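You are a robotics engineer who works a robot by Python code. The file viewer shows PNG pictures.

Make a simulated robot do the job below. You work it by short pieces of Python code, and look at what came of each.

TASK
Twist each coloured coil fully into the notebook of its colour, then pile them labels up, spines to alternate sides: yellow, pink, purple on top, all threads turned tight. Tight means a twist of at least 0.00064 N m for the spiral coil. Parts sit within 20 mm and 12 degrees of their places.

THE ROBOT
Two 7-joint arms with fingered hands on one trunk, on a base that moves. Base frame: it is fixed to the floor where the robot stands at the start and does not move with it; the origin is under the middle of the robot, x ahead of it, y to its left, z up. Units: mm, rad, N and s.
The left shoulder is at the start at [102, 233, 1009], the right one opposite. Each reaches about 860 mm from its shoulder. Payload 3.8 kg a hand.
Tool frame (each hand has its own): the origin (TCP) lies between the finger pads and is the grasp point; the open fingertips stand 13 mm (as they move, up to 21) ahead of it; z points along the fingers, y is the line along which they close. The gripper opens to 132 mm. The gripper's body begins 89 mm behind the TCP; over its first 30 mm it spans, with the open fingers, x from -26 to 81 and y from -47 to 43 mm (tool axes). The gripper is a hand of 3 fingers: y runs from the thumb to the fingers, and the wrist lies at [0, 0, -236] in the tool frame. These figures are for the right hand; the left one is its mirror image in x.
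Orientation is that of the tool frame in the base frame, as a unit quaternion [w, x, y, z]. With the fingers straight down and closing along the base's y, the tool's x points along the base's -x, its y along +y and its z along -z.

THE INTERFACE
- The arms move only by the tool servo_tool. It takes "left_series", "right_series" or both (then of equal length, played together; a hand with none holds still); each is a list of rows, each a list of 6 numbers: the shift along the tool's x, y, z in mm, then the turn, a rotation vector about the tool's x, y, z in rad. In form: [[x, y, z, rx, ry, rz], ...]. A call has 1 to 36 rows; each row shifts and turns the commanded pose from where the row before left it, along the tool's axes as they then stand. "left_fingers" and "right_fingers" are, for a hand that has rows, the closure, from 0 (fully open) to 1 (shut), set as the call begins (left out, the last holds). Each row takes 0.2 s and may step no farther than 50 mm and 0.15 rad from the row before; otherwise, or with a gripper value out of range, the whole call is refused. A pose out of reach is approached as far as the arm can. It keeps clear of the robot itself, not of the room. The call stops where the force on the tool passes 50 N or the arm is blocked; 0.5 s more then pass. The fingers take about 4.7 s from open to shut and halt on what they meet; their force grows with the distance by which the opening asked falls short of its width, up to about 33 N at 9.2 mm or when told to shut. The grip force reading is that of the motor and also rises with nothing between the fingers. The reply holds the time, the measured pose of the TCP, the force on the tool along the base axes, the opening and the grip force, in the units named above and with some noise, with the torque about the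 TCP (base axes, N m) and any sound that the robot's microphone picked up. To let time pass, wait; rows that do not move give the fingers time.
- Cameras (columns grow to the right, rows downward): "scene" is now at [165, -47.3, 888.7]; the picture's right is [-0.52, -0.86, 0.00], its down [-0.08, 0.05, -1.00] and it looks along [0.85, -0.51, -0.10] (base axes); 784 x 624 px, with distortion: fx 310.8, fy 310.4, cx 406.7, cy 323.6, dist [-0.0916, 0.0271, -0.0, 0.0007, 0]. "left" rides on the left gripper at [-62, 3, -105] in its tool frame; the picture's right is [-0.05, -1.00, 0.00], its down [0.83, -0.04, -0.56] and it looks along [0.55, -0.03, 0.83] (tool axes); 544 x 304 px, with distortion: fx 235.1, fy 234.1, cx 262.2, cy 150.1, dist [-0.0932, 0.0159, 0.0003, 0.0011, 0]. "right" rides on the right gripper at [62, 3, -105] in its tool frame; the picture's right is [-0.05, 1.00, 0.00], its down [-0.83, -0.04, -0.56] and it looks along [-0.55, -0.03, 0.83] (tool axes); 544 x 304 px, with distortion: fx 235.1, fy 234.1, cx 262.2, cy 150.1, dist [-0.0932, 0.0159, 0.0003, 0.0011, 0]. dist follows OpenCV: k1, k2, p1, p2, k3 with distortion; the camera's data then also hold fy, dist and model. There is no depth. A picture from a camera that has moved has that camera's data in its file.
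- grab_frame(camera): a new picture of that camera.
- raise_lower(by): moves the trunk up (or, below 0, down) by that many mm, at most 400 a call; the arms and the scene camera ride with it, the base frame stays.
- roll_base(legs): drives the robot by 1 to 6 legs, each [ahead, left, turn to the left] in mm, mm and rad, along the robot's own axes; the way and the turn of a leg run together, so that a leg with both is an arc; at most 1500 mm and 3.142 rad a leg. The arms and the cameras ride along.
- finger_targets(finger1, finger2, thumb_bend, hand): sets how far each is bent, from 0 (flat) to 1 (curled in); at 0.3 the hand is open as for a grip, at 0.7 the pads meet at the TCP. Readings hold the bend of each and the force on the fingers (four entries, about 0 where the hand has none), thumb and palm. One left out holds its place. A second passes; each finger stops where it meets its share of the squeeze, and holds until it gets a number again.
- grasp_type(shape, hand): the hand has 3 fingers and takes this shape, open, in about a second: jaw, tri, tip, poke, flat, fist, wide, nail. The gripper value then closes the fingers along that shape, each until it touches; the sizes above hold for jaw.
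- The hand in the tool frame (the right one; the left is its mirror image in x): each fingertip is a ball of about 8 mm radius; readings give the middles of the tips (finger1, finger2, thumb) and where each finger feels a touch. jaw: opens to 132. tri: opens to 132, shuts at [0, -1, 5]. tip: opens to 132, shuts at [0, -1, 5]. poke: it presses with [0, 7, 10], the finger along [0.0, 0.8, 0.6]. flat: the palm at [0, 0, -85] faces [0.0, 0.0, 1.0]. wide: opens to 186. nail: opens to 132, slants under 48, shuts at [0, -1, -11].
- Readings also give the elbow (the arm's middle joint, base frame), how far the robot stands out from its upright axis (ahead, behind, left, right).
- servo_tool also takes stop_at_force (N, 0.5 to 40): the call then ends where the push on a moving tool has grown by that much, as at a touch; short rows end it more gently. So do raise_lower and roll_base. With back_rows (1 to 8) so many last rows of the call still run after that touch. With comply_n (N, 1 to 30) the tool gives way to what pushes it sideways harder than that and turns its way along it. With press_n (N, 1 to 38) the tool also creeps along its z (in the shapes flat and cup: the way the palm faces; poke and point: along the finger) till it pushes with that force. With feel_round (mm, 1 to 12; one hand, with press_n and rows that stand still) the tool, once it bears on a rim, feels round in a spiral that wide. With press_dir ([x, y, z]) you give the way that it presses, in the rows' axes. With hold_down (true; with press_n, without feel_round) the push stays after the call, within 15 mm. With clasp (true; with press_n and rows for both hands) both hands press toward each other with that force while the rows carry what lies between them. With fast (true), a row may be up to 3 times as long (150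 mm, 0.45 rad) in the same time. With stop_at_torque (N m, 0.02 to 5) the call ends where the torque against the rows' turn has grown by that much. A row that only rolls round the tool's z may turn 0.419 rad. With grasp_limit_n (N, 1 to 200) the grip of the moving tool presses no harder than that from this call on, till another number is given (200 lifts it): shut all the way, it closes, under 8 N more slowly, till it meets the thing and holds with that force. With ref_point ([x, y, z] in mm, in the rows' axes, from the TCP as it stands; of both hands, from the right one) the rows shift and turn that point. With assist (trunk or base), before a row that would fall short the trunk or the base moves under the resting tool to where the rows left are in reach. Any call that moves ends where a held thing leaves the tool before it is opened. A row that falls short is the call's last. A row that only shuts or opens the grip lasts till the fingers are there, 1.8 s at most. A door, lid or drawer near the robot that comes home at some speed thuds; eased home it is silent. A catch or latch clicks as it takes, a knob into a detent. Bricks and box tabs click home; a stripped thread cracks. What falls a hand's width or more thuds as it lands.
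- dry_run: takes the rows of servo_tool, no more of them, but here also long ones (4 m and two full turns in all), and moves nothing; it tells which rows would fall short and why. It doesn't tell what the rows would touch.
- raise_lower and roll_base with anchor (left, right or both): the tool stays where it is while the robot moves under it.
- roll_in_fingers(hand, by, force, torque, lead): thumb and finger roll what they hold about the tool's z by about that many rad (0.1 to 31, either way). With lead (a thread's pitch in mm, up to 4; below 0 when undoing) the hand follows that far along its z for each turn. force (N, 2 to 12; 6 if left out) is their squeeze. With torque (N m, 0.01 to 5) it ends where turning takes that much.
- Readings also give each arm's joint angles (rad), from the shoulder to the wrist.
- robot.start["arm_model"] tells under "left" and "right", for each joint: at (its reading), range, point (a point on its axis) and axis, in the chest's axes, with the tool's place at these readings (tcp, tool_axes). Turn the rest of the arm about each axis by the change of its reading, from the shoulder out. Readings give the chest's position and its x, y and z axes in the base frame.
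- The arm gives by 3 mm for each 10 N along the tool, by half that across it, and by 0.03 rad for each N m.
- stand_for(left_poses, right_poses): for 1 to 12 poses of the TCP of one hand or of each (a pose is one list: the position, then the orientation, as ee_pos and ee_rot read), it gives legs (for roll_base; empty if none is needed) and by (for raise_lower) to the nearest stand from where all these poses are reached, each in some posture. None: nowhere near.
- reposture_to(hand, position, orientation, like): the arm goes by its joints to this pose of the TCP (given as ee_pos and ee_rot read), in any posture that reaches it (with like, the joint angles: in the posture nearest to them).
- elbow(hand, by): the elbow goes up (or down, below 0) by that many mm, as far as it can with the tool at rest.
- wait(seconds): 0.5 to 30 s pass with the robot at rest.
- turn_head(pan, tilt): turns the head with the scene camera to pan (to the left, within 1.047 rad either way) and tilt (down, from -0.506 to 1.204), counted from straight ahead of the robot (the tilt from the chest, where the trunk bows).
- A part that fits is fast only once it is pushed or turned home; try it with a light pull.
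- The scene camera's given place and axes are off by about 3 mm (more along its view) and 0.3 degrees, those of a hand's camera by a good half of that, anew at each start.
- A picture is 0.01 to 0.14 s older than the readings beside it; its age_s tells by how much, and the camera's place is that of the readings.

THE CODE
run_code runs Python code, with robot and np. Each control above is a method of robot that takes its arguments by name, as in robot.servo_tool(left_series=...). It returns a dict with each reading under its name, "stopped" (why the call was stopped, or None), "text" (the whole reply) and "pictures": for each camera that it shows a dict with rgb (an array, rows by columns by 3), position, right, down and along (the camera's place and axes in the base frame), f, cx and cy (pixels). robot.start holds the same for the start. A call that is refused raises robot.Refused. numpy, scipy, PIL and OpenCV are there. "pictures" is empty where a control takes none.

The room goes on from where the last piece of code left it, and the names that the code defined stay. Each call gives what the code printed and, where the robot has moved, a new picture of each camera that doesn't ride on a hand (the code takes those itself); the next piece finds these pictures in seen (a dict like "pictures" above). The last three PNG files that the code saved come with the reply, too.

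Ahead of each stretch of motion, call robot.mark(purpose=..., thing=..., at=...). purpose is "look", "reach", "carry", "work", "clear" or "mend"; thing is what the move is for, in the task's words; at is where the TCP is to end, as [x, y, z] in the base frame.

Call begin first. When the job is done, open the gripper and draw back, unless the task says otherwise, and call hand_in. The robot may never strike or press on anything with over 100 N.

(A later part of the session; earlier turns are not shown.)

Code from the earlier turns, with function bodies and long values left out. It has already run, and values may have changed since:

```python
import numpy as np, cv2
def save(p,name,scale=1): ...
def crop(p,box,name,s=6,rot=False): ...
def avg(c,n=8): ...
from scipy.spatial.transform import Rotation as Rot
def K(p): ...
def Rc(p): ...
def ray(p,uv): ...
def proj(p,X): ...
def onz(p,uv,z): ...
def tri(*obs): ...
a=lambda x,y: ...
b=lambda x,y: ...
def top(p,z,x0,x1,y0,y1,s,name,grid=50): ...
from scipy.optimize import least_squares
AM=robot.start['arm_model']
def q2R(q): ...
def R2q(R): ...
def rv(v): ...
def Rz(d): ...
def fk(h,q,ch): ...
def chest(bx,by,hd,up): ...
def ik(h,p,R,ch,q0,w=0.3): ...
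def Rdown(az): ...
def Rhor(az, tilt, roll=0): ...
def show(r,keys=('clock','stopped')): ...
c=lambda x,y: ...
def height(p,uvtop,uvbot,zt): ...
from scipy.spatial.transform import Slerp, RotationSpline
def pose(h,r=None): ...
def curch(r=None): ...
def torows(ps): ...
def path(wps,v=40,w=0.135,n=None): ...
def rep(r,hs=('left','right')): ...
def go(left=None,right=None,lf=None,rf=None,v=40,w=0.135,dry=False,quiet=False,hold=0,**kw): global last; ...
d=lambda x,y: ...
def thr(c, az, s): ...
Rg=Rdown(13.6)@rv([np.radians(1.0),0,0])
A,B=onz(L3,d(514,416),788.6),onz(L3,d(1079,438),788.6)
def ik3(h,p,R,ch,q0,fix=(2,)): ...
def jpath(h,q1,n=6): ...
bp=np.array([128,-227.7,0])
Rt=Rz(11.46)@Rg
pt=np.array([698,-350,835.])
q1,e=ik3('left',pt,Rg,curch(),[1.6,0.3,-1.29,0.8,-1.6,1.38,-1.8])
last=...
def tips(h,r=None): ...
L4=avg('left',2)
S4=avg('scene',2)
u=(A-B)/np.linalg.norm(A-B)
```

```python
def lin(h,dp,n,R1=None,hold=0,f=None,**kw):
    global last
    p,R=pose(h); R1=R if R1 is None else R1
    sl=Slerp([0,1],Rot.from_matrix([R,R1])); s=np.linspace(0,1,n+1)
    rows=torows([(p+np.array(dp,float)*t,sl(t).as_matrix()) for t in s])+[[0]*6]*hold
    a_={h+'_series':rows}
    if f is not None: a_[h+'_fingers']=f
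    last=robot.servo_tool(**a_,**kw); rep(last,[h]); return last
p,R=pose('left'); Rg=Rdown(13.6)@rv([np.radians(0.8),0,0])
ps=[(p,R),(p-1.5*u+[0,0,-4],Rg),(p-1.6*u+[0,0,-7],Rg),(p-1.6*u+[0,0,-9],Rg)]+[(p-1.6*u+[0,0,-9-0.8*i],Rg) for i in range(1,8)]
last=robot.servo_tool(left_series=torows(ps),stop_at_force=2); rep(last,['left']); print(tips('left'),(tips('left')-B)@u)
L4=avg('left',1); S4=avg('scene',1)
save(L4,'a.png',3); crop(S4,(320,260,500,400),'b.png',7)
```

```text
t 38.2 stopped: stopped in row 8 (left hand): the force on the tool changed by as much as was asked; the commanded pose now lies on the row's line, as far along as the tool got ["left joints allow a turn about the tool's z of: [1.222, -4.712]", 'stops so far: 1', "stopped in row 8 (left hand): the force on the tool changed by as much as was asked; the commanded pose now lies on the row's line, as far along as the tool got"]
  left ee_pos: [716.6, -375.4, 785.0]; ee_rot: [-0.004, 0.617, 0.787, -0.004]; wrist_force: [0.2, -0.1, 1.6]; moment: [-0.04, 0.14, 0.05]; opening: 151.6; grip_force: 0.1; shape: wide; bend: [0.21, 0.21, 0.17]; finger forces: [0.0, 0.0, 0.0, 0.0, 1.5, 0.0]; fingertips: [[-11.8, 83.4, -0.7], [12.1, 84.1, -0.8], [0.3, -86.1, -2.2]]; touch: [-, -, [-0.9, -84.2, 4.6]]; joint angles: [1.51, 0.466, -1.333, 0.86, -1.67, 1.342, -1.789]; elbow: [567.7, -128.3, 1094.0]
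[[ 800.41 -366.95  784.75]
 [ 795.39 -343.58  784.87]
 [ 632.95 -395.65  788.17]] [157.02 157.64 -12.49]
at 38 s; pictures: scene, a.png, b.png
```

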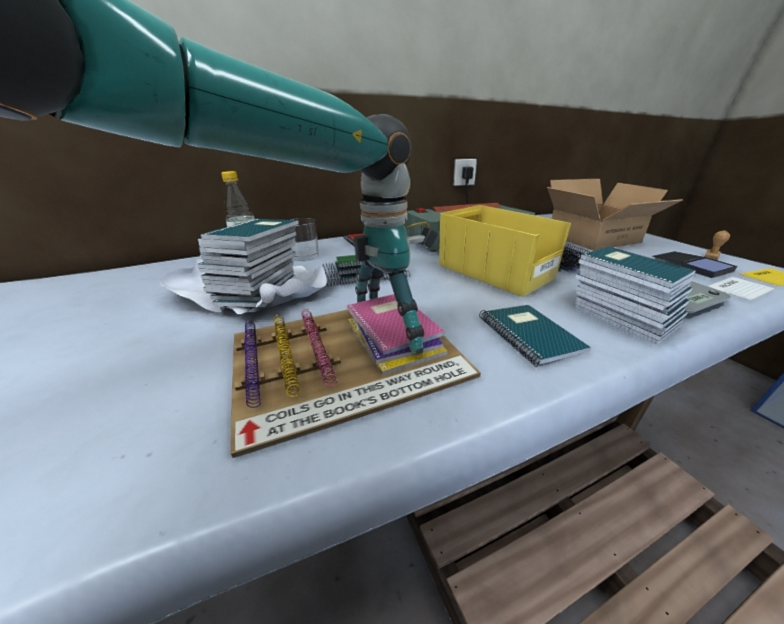

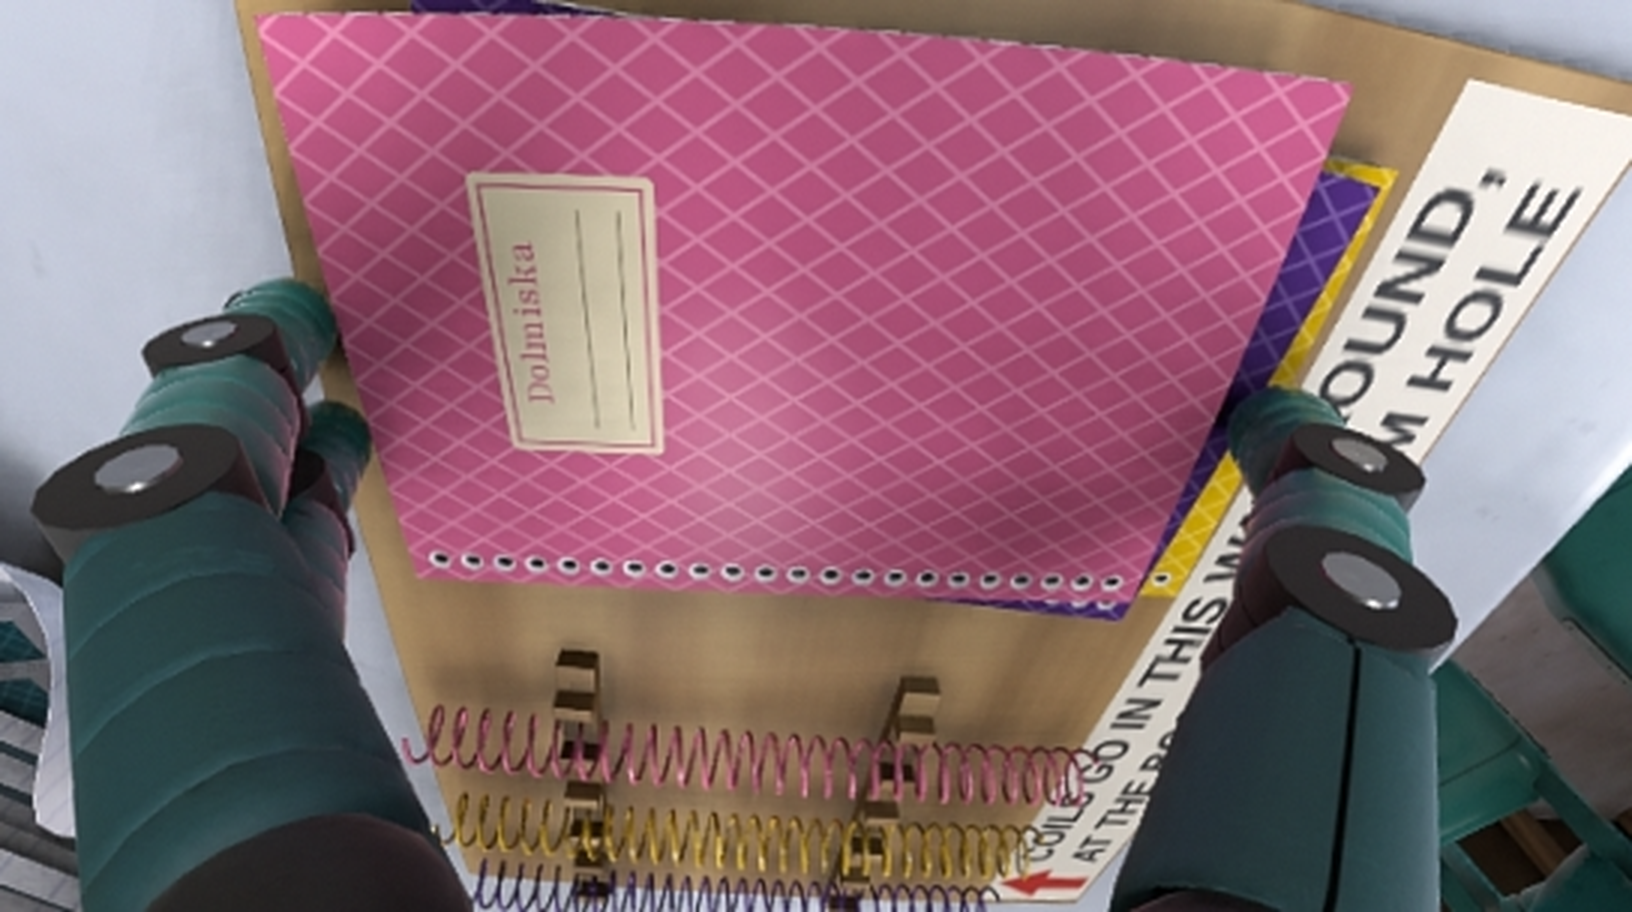

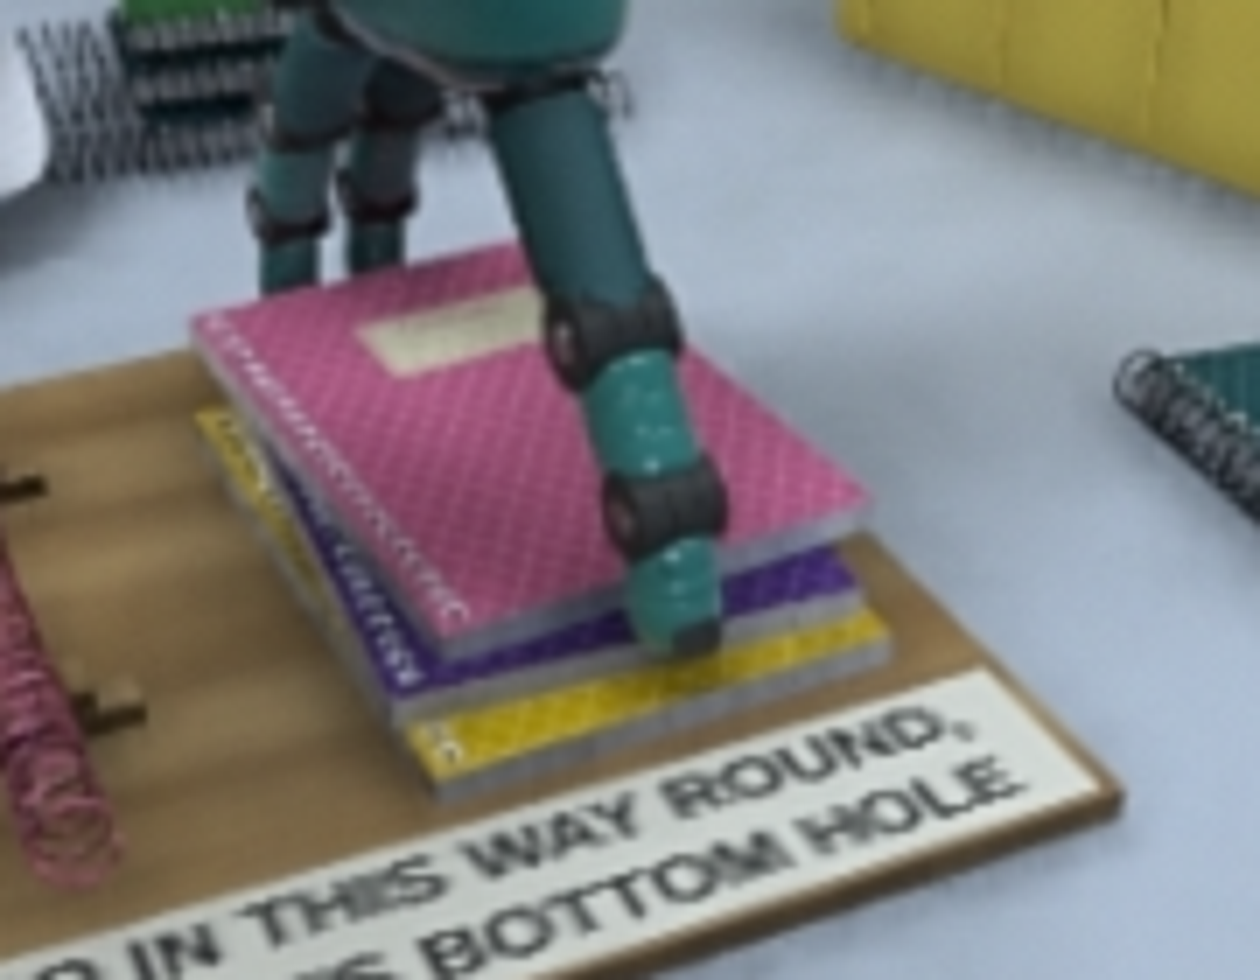

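```python
lin('left',[0.5,0.1,0.8],2,hold=4,f=1.0,grasp_limit_n=20); print(tips('left'),(tips('left')-B)@u)
L4=avg('left',1); S4=avg('scene',1)
save(L4,'a.png',3); crop(S4,(320,260,500,400),'b.png',7)
```

```text
t 40.1 stopped: None ["left joints allow a turn about the tool's z of: [1.222, -4.887]", 'stops so far: 1']
  left ee_pos: [717.6, -375.4, 788.4]; ee_rot: [-0.006, 0.618, 0.786, -0.005]; wrist_force: [-1.4, 0.4, 3.7]; mean force: [-1.43, 0.0, 5.07]; moment: [-0.05, 0.27, -0.01]; opening: 138.5; grip_force: 20.0; shape: wide; bend: [0.28, 0.28, 0.28]; finger forces: [8.5, 8.5, 0.0, 0.0, 19.5, 0.0]; fingertips: [[-12.2, 77.6, 2.5], [11.5, 76.2, 3.7], [-0.2, -80.7, 0.8]]; touch: [[-11.7, 69.2, -0.5], [10.6, 70.2, -1.8], [-0.5, -75.4, 3.2]]; joint angles: [1.513, 0.466, -1.328, 0.855, -1.665, 1.347, -1.796]; elbow: [566.9, -131.3, 1094.2]
[[ 795.84 -368.95  784.67]
 [ 788.87 -346.25  783.57]
 [ 639.22 -394.63  788.83]] [152.1  150.68  -6.15]
at 40 s; pictures: scene, a.png, b.png
```

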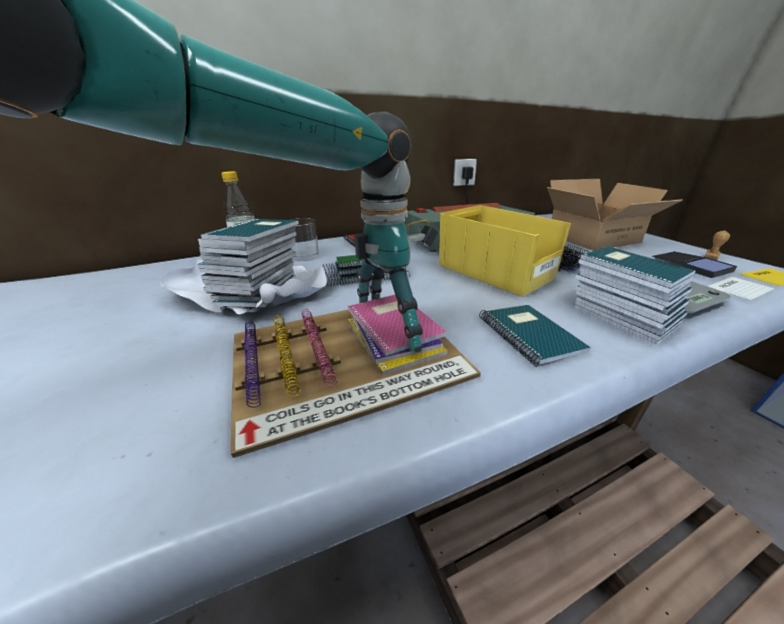

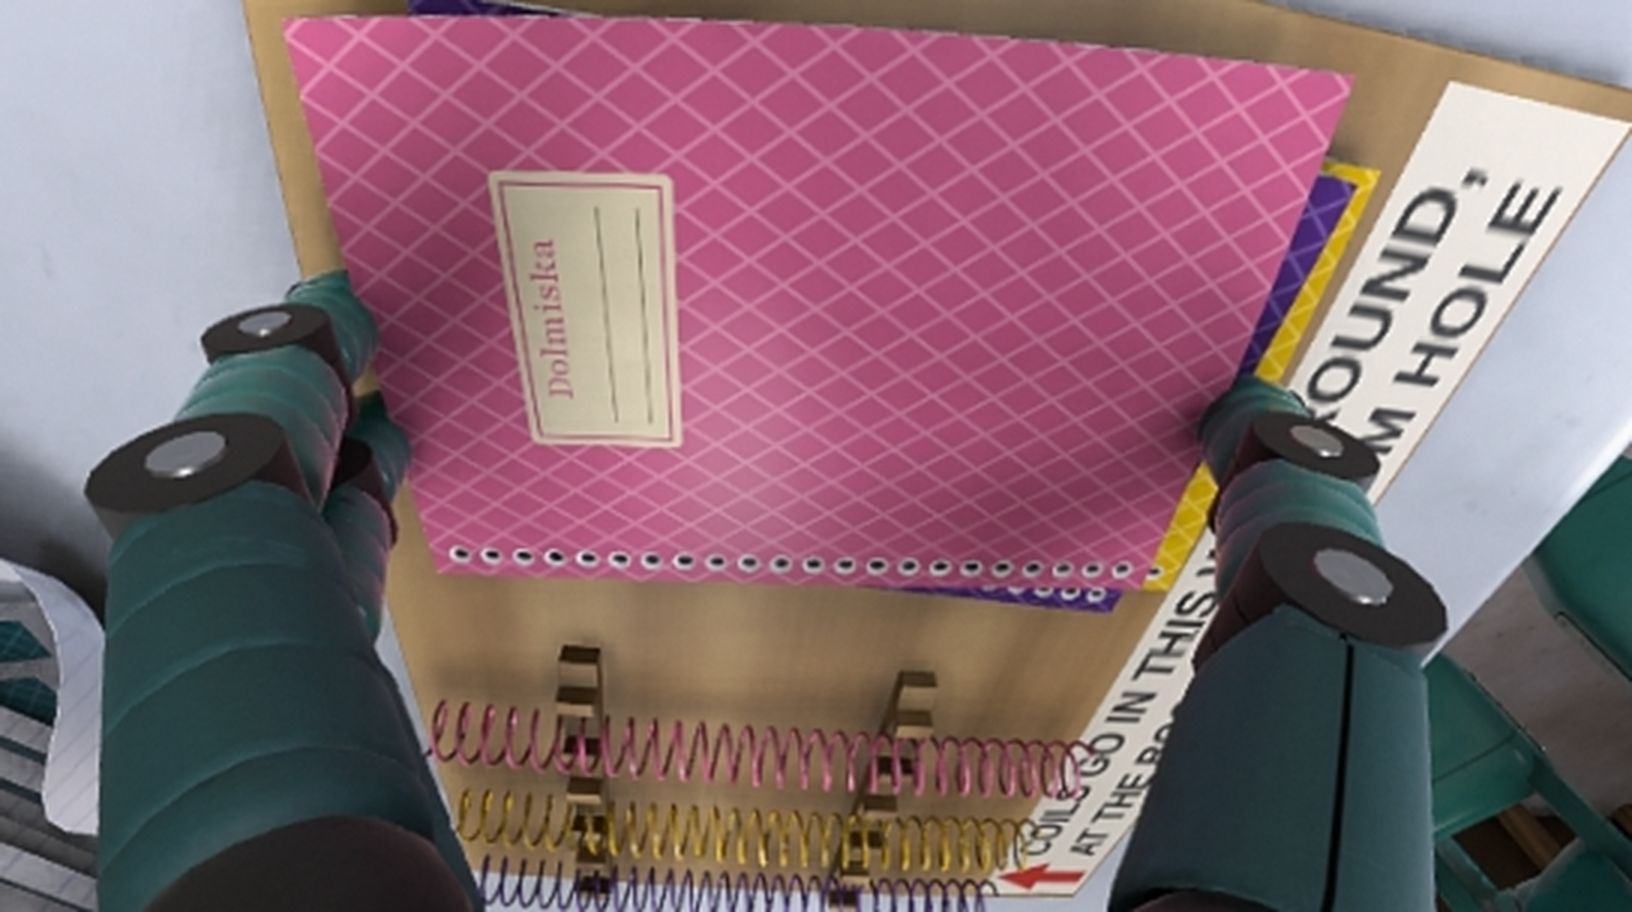

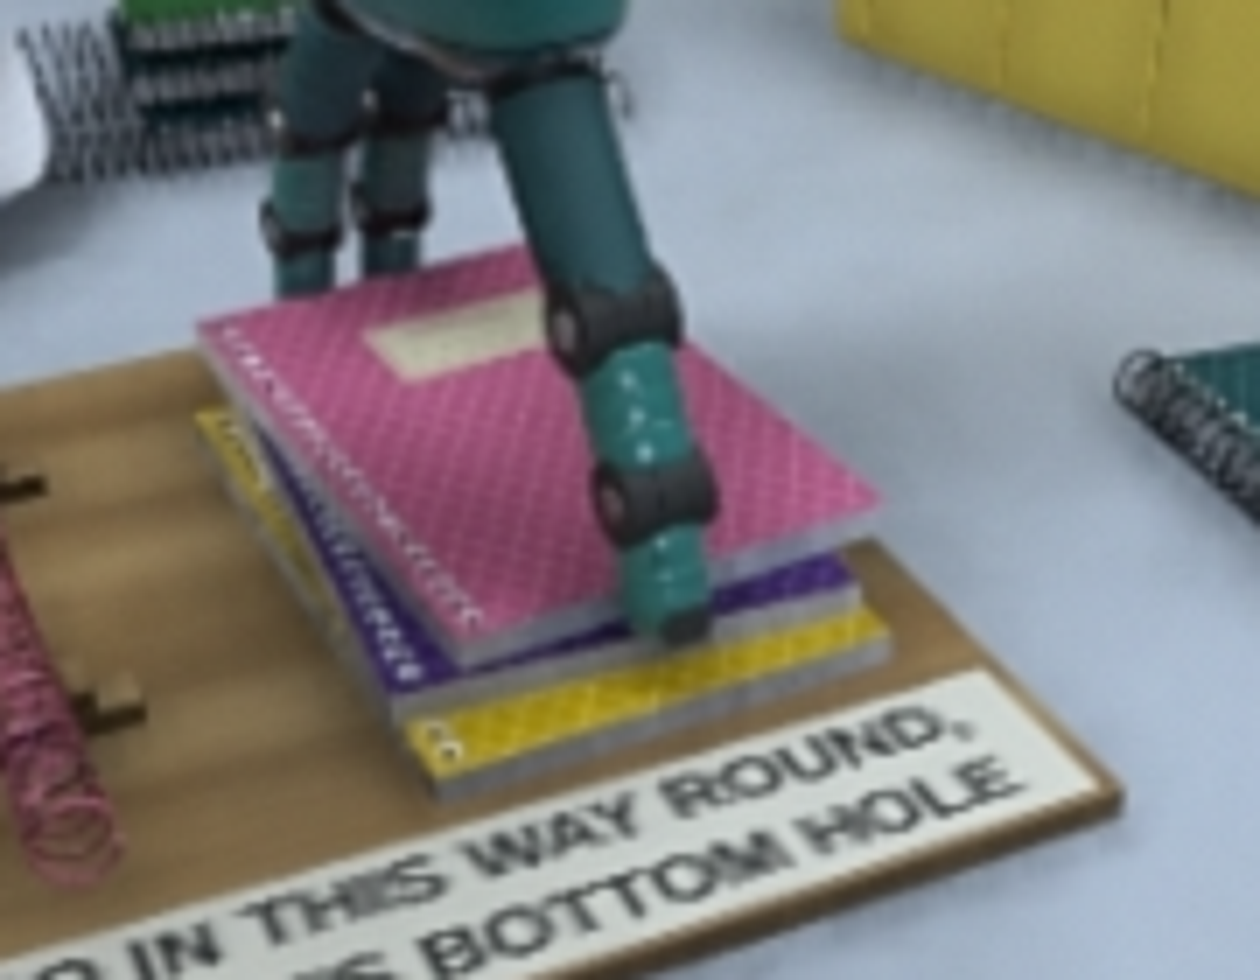

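```python
qL=np.array(last['left_joint angles']); qR=np.array(last['right_joint angles']); ch=curch()
print(S4['position'],pose('right'),qR)
for cc,az in [([590,-130,865],70),([570,-150,865],80),([560,-170,865],95)]:
    q,e,m=ik('left',np.array(cc,float),Rdown(az),ch,qL); print('L',cc,az,q,round(e,1),round(m,2),fk('left',q,ch)[2][3])
    for s in (180,30):
        p=thr(cc,az,s); q,e,m=ik('right',p,Rhor(az,0),ch,np.array([0.5,0.6,-0.6,1.9,2.0,-0.8,-0.3])); print('  R',s,p,q,round(e,1),round(m,2),fk('right',q,ch)[2][3])
for p in ([610,-279,783],[596,-193,783]):
  for q3 in (-1.2,-0.8,-0.4,0):
    for q0 in ([0.5,0.6,q3,1.9,2.0,.9,-0.3],[0.5,0.6,q3,1.9,-1.0,-.9,2.5]):
        q,e=ik3('right',np.array(p,float),Rhor(10,18),ch,q0); print(p,q,round(e,1),fk('right',q,ch)[2][3])
```

```text
[ 316.6 -293.1 1033.9] (array([ 304.7, -686.6,  991.2]), array([[-0.92,  0.4 ,  0.  ],
       [ 0.4 ,  0.92,  0.  ],
       [ 0.  ,  0.  , -1.  ]])) [-0.1   2.25  0.23  2.15  2.06 -1.11 -0.94]
L [590, -130, 865] 70 [ 1.6   1.42 -1.63  2.16 -1.63  1.17 -0.42] 0.0 0.35 [ 541.2   140.47 1219.41]
  R 180 [ 460.84 -353.29  865.  ] [ 0.44  0.6  -0.59  1.73  2.19 -0.93 -0.02] 0.0 0.68 [  90.53 -644.43  893.37]
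  R 30 [ 512.14 -212.34  865.  ] [ 0.63  0.35 -0.84  1.62  2.03 -0.65  0.07] 0.0 0.75 [ 172.3  -583.05  878.86]
L [570, -150, 865] 80 [ 1.67  1.36 -1.69  2.21 -1.65  1.15 -0.14] 0.0 0.31 [ 550.96  122.08 1224.12]
  R 180 [ 481.58 -392.33  865.  ] [ 0.6   0.56 -0.53  1.45  2.25 -1.26 -0.06] 0.0 0.62 [ 145.08 -646.09  905.5 ]
  R 30 [ 507.62 -244.61  865.  ] [ 0.69  0.36 -0.75  1.49  2.13 -0.96  0.  ] 0.0 0.74 [ 190.79 -590.05  889.65]
L [560, -170, 865] 95 [ 1.71  1.3  -1.71  2.21 -1.65  1.15  0.2 ] 0.0 0.3 [ 560.51  102.13 1225.41]
  R 180 [ 537.31 -426.96  865.  ] [ 1.02  0.37 -0.54  0.69  2.23 -1.77 -0.26] 0.0 0.23 [ 280.54 -608.41  962.73]
  R 30 [ 524.24 -277.53  865.  ] [ 0.91  0.29 -0.74  1.08  2.26 -1.37 -0.13] 0.0 0.61 [ 259.93 -579.29  926.75]
[610, -279, 783] [ 0.73  0.26 -1.2   1.65  2.54  0.83 -0.29] 0.0 [ 206.42 -553.61  882.47]
[610, -279, 783] [ 0.73  0.25 -1.2   1.65 -0.61 -0.83  2.85] 0.0 [ 206.   -553.28  882.16]
[610, -279, 783] [ 0.37  0.01 -0.8   1.63  2.62  0.57 -0.92] 0.0 [ 126.36 -460.77  841.19]
[610, -279, 783] [ 0.38  0.02 -0.81  1.63 -0.52 -0.57  2.23] 0.0 [ 127.68 -463.16  841.47]
[610, -279, 783] [ 0.2  -0.2  -0.59  1.62  2.86  0.45 -1.48] 0.0 [  97.91 -386.83  845.18]
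[610, -279, 783] [ 0.07 -0.4  -0.42  1.62  0.05 -0.42  1.06] 0.0 [  89.9  -322.87  866.4 ]
[610, -279, 783] [ 0.2  -0.2  -0.59  1.62  2.86  0.45 -1.48] 0.1 [  97.83 -386.44  845.26]
[610, -279, 783] [ 0.07 -0.4  -0.42  1.62  0.05 -0.42  1.06] 0.1 [  89.92 -322.85  866.41]
[596, -193, 783] [ 0.65  0.02 -1.2   1.52  2.42  0.88 -0.36] 0.0 [ 199.14 -473.95  864.69]
[596, -193, 783] [ 0.64  0.02 -1.2   1.52 -0.73 -0.88  2.78] 0.0 [ 198.65 -473.56  864.46]
[596, -193, 783] [ 0.25 -0.23 -0.83  1.51  2.37  0.53 -0.93] 0.0 [ 112.34 -375.4   850.17]
[596, -193, 783] [ 0.25 -0.23 -0.83  1.51 -0.77 -0.53  2.22] 0.0 [ 113.09 -376.69  849.94]
[596, -193, 783] [ 0.07 -0.4  -0.66  1.5   2.54  0.37 -1.38] 0.0 [  88.01 -315.95  869.5 ]
[596, -193, 783] [ 0.07 -0.4  -0.66  1.5  -0.61 -0.37  1.77] 0.0 [  88.02 -315.95  869.5 ]
[596, -193, 783] [ 0.07 -0.4  -0.66  1.5   2.54  0.37 -1.38] 0.1 [  88.   -315.96  869.49]
[596, -193, 783] [ 0.07 -0.4  -0.66  1.5  -0.61 -0.37  1.77] 0.1 [  88.01 -315.95  869.5 ]
at 40 s; pictures: none, as the robot has not moved
```

```python
robot.mark(purpose='carry',thing='pink notebook',at=[585,-135,862])
p,R=pose('left')
last=robot.servo_tool(left_series=torows([(p+[0,0,z],R) for z in (0,4,11,20)])); rep(last,['left'])
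L5=avg('left',1); S5=avg('scene',1)
save(L5,'a.png',3); crop(S5,(320,240,500,400),'b.png',7)
```

```text
t 41.2 stopped: None ["left joints allow a turn about the tool's z of: [1.222, -4.712]", 'stops so far: 1']
  left ee_pos: [717.9, -375.6, 808.5]; ee_rot: [-0.003, 0.618, 0.786, -0.003]; wrist_force: [-0.8, 0.1, 1.3]; moment: [-0.01, 0.11, 0.01]; opening: 118.9; grip_force: 20.4; shape: wide; bend: [0.42, 0.42, 0.35]; finger forces: [0.1, 0.1, 0.0, 0.1, 1.4, 0.1]; fingertips: [[-11.5, 52.4, 9.8], [12.0, 53.0, 10.1], [0.0, -49.3, 10.8]]; touch: [-, -, [-1.5, -55.3, 18.6]]; joint angles: [1.538, 0.489, -1.325, 0.899, -1.66, 1.374, -1.77]; elbow: [569.8, -122.3, 1105.9]
at 41 s; pictures: scene, a.png, b.png
```

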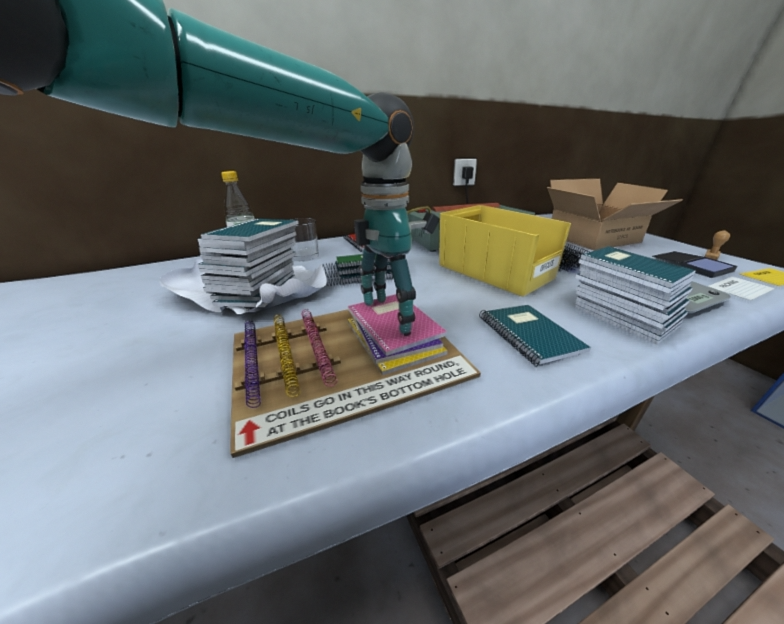

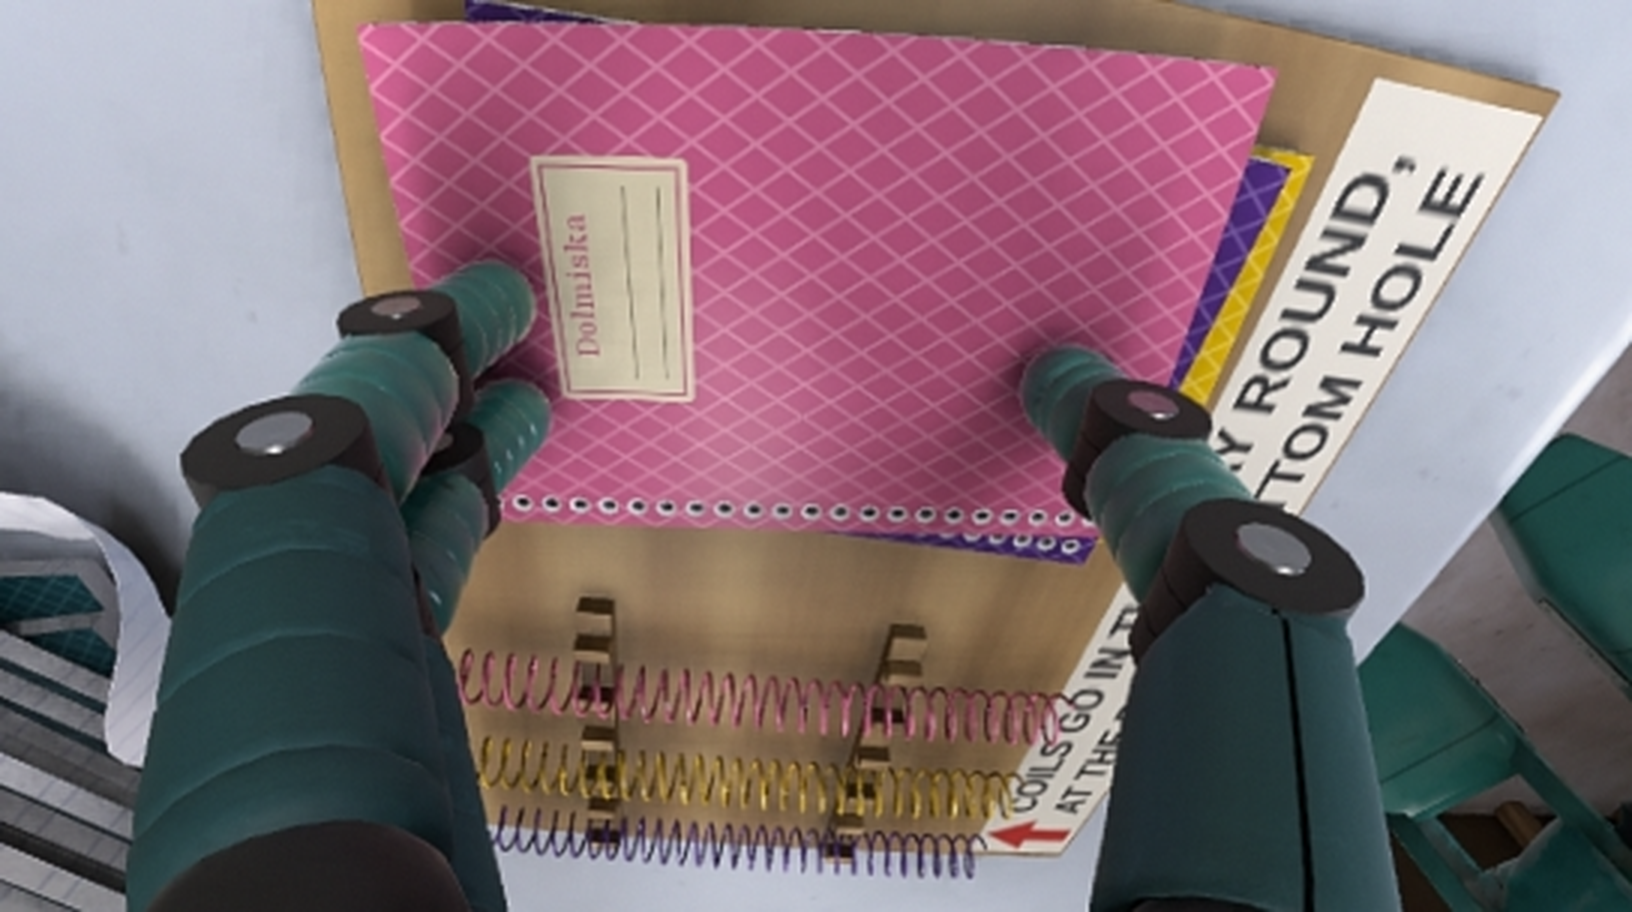

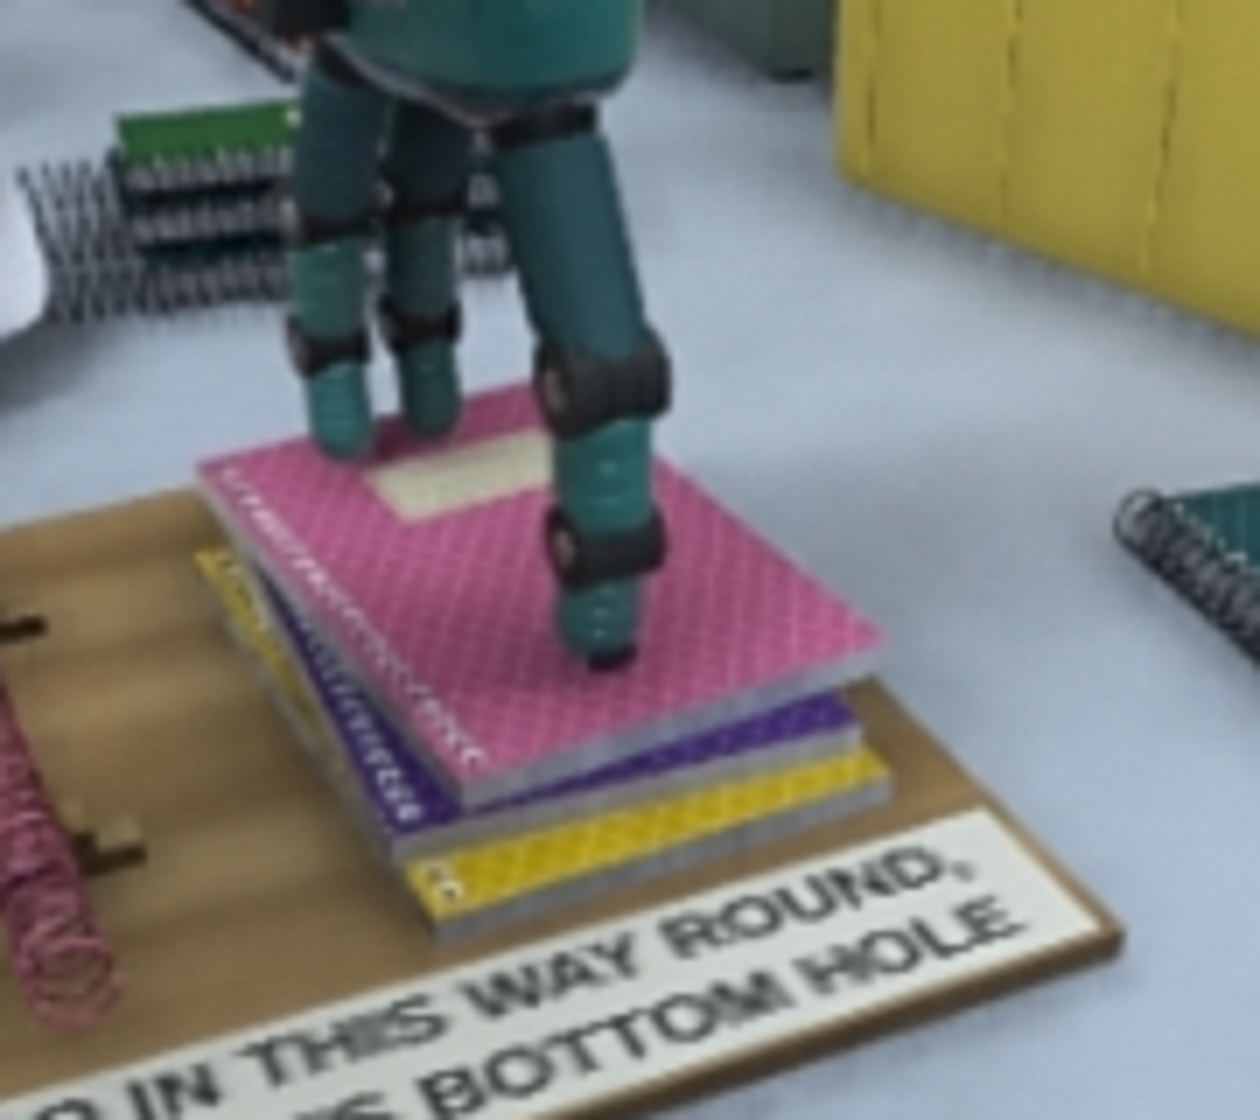

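```python
robot.mark(purpose='mend',thing='pink notebook',at=[719,-383,815])
go(left=[([718,-378,826],Rdown(25)),([719,-383,822],Rdown(102))],lf=0.42,v=20)
print(tips('left'))
L5=avg('left',2); S5=avg('scene',1)
save(L5,'a.png',3); crop(S5,(320,240,500,400),'b.png',7)
```

```text
t 41.9 stopped: stopped in row 2 (left hand): the held thing left the tool; the commanded pose is now the measured one ["left joints allow a turn about the tool's z of: [1.222, -4.712]", 'stops so far: 1', 'stopped in row 2 (left hand): the held thing left the tool; the commanded pose is now the measured one']
  left ee_pos: [718.6, -376.5, 818.1]; ee_rot: [-0.003, 0.572, 0.82, -0.002]; wrist_force: [-0.1, -0.3, -0.2]; moment: [0.03, -0.02, 0.01]; opening: 99.5; grip_force: 0.1; shape: wide; bend: [0.37, 0.38, 0.4]; finger forces: [0.0, 0.0, 0.1, 0.1, 0.0, 0.1]; fingertips: [[-12.5, 61.7, 4.9], [12.0, 60.7, 5.0], [0.2, -62.5, 3.9]]; joint angles: [1.552, 0.501, -1.318, 0.918, -1.656, 1.391, -1.644]; elbow: [572.4, -124.5, 1110.3]
[[ 780.78 -366.92  812.75]
 [ 771.38 -344.27  812.72]
 [ 659.85 -397.9   814.62]]
at 42 s; pictures: scene, a.png, b.png
```

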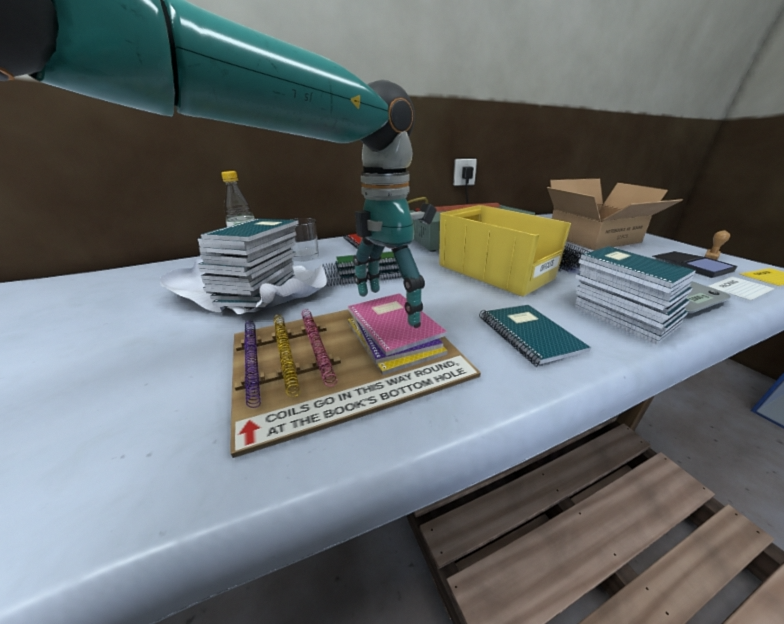

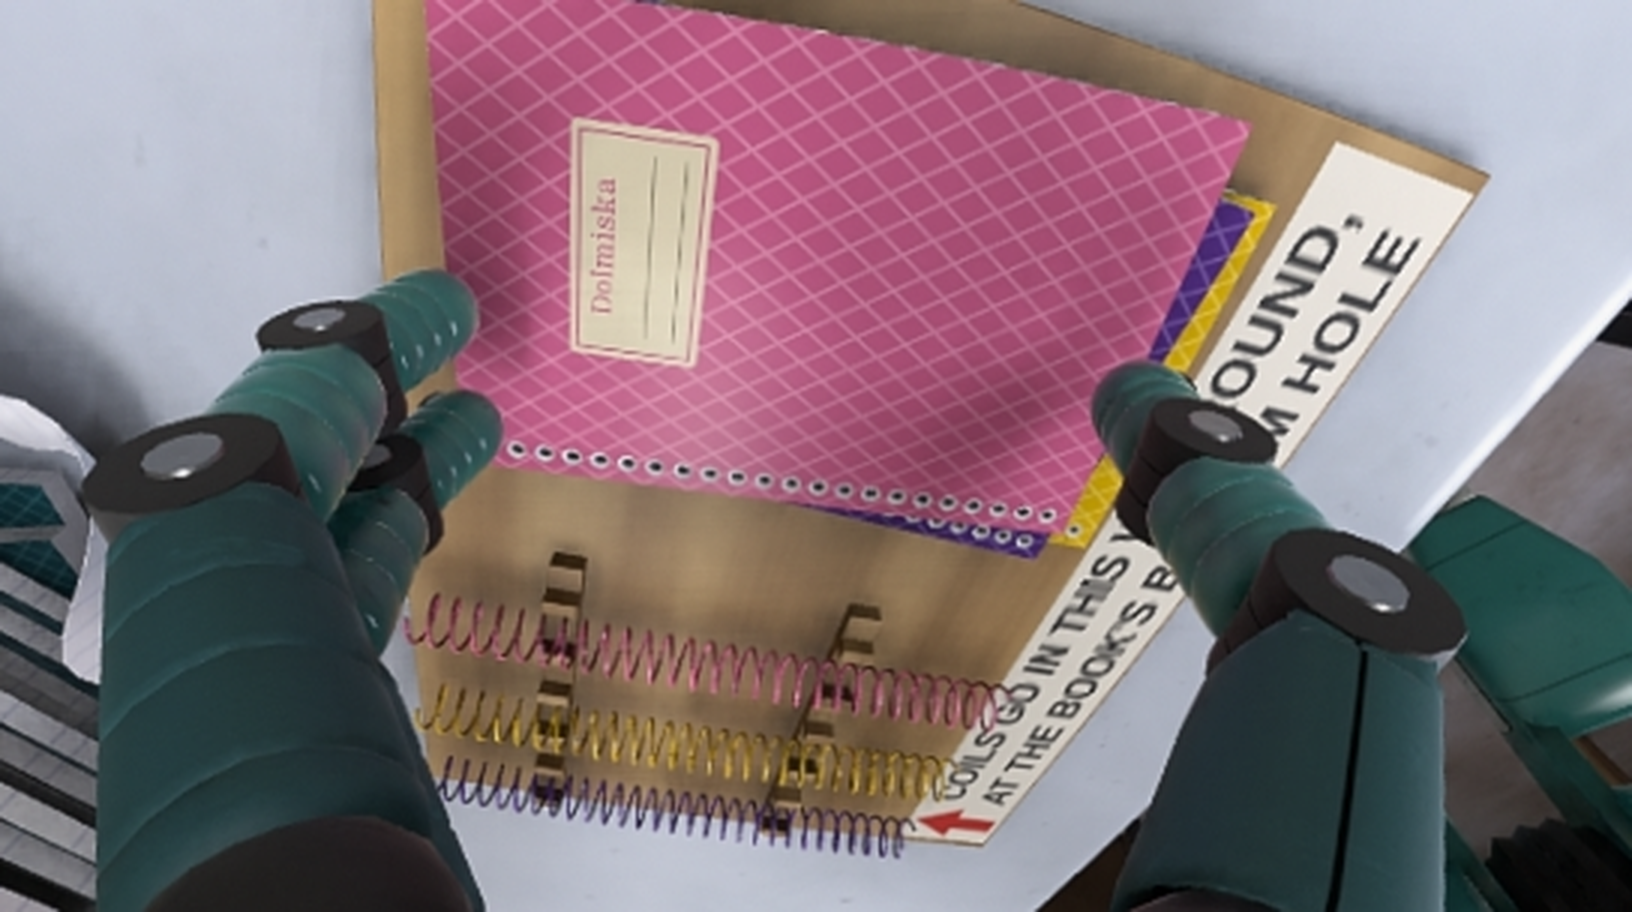

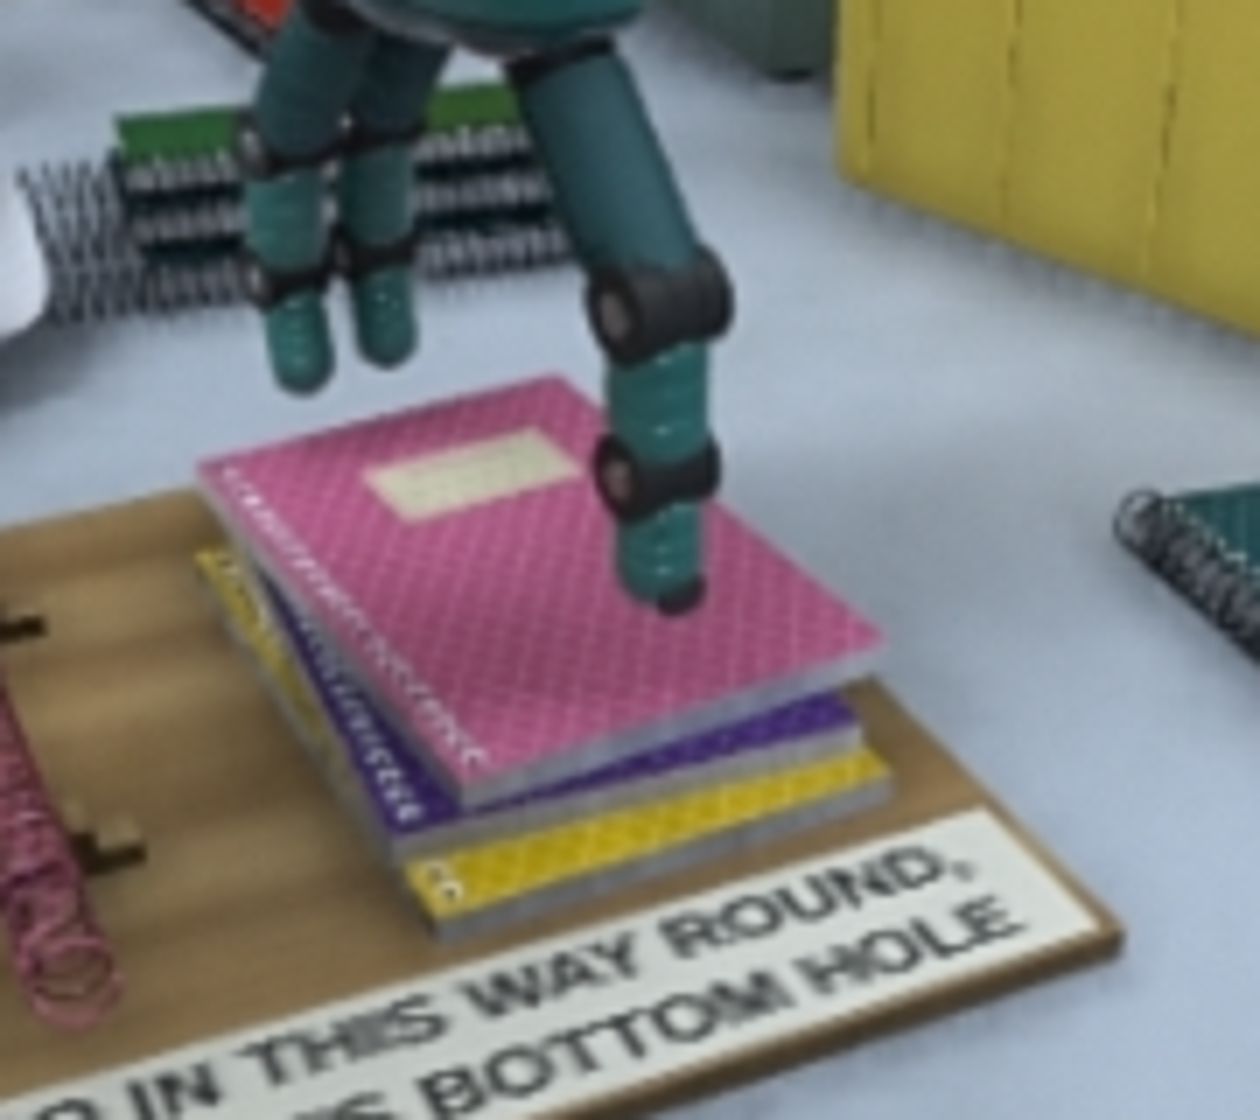

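```python
def azi(v): return float(np.degrees(np.arctan2(v[1],v[0])))
pk=[onz(L5,d(*q),788.3) for q in [(1062,533),(1252,122),(600,478),(427,2),(680,4)]]
pu=[onz(L5,d(*q),781.8) for q in [(1036,559),(1256,210),(830,512)]]
print(np.array(pk),np.array(pu),azi(pk[2]-pk[0]),azi(pk[4]-pk[1]),azi(pu[2]-pu[0]),azi(pu[0]-pu[1]))
uu=Rz(azi(pk[2]-pk[0]))@[1,0,0]; cpk=(pk[0]+pk[1])/2+74*uu; print(cpk)
go(left=[([721,-381,815],Rdown(102.5))],v=20)
print(tips('left'))
L6=avg('left',2); S5=avg('scene',1)
save(L6,'a.png',3); crop(S5,(320,220,500,400),'b.png',7)
```

```text
[[ 632.39 -355.8   788.3 ]
 [ 656.93 -452.18  788.3 ]
 [ 744.4  -327.26  788.3 ]
 [ 798.15 -411.79  788.3 ]
 [ 758.23 -426.98  788.3 ]] [[ 628.17 -341.43  781.8 ]
 [ 640.04 -440.11  781.8 ]
 [ 687.29 -334.61  781.8 ]] 14.295774841678517 13.968503408258714 6.581419842483108 96.86231104024888
[ 716.37 -385.72  788.3 ]
t 44.8 stopped: None ["left joints allow a turn about the tool's z of: [2.793, -3.142]", 'stops so far: 1']
  left ee_pos: [719.2, -381.3, 815.2]; ee_rot: [-0.002, -0.109, 0.994, 0.0]; wrist_force: [0.6, -0.2, 0.6]; moment: [0.0, -0.01, 0.01]; opening: 106.5; grip_force: 0.2; shape: wide; bend: [0.37, 0.38, 0.38]; finger forces: [0.0, 0.1, 0.1, 0.0, 0.0, 0.0]; fingertips: [[-12.5, 61.7, 4.9], [11.9, 61.5, 4.9], [-0.2, -63.3, 3.8]]; joint angles: [1.543, 0.476, -1.295, 0.881, -1.681, 1.395, -0.223]; elbow: [569.9, -128.9, 1106.4]
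[[ 718.01 -318.36  810.28]
 [ 694.24 -323.84  810.37]
 [ 733.1  -443.05  811.37]]
at 45 s; pictures: scene, a.png, b.png
```

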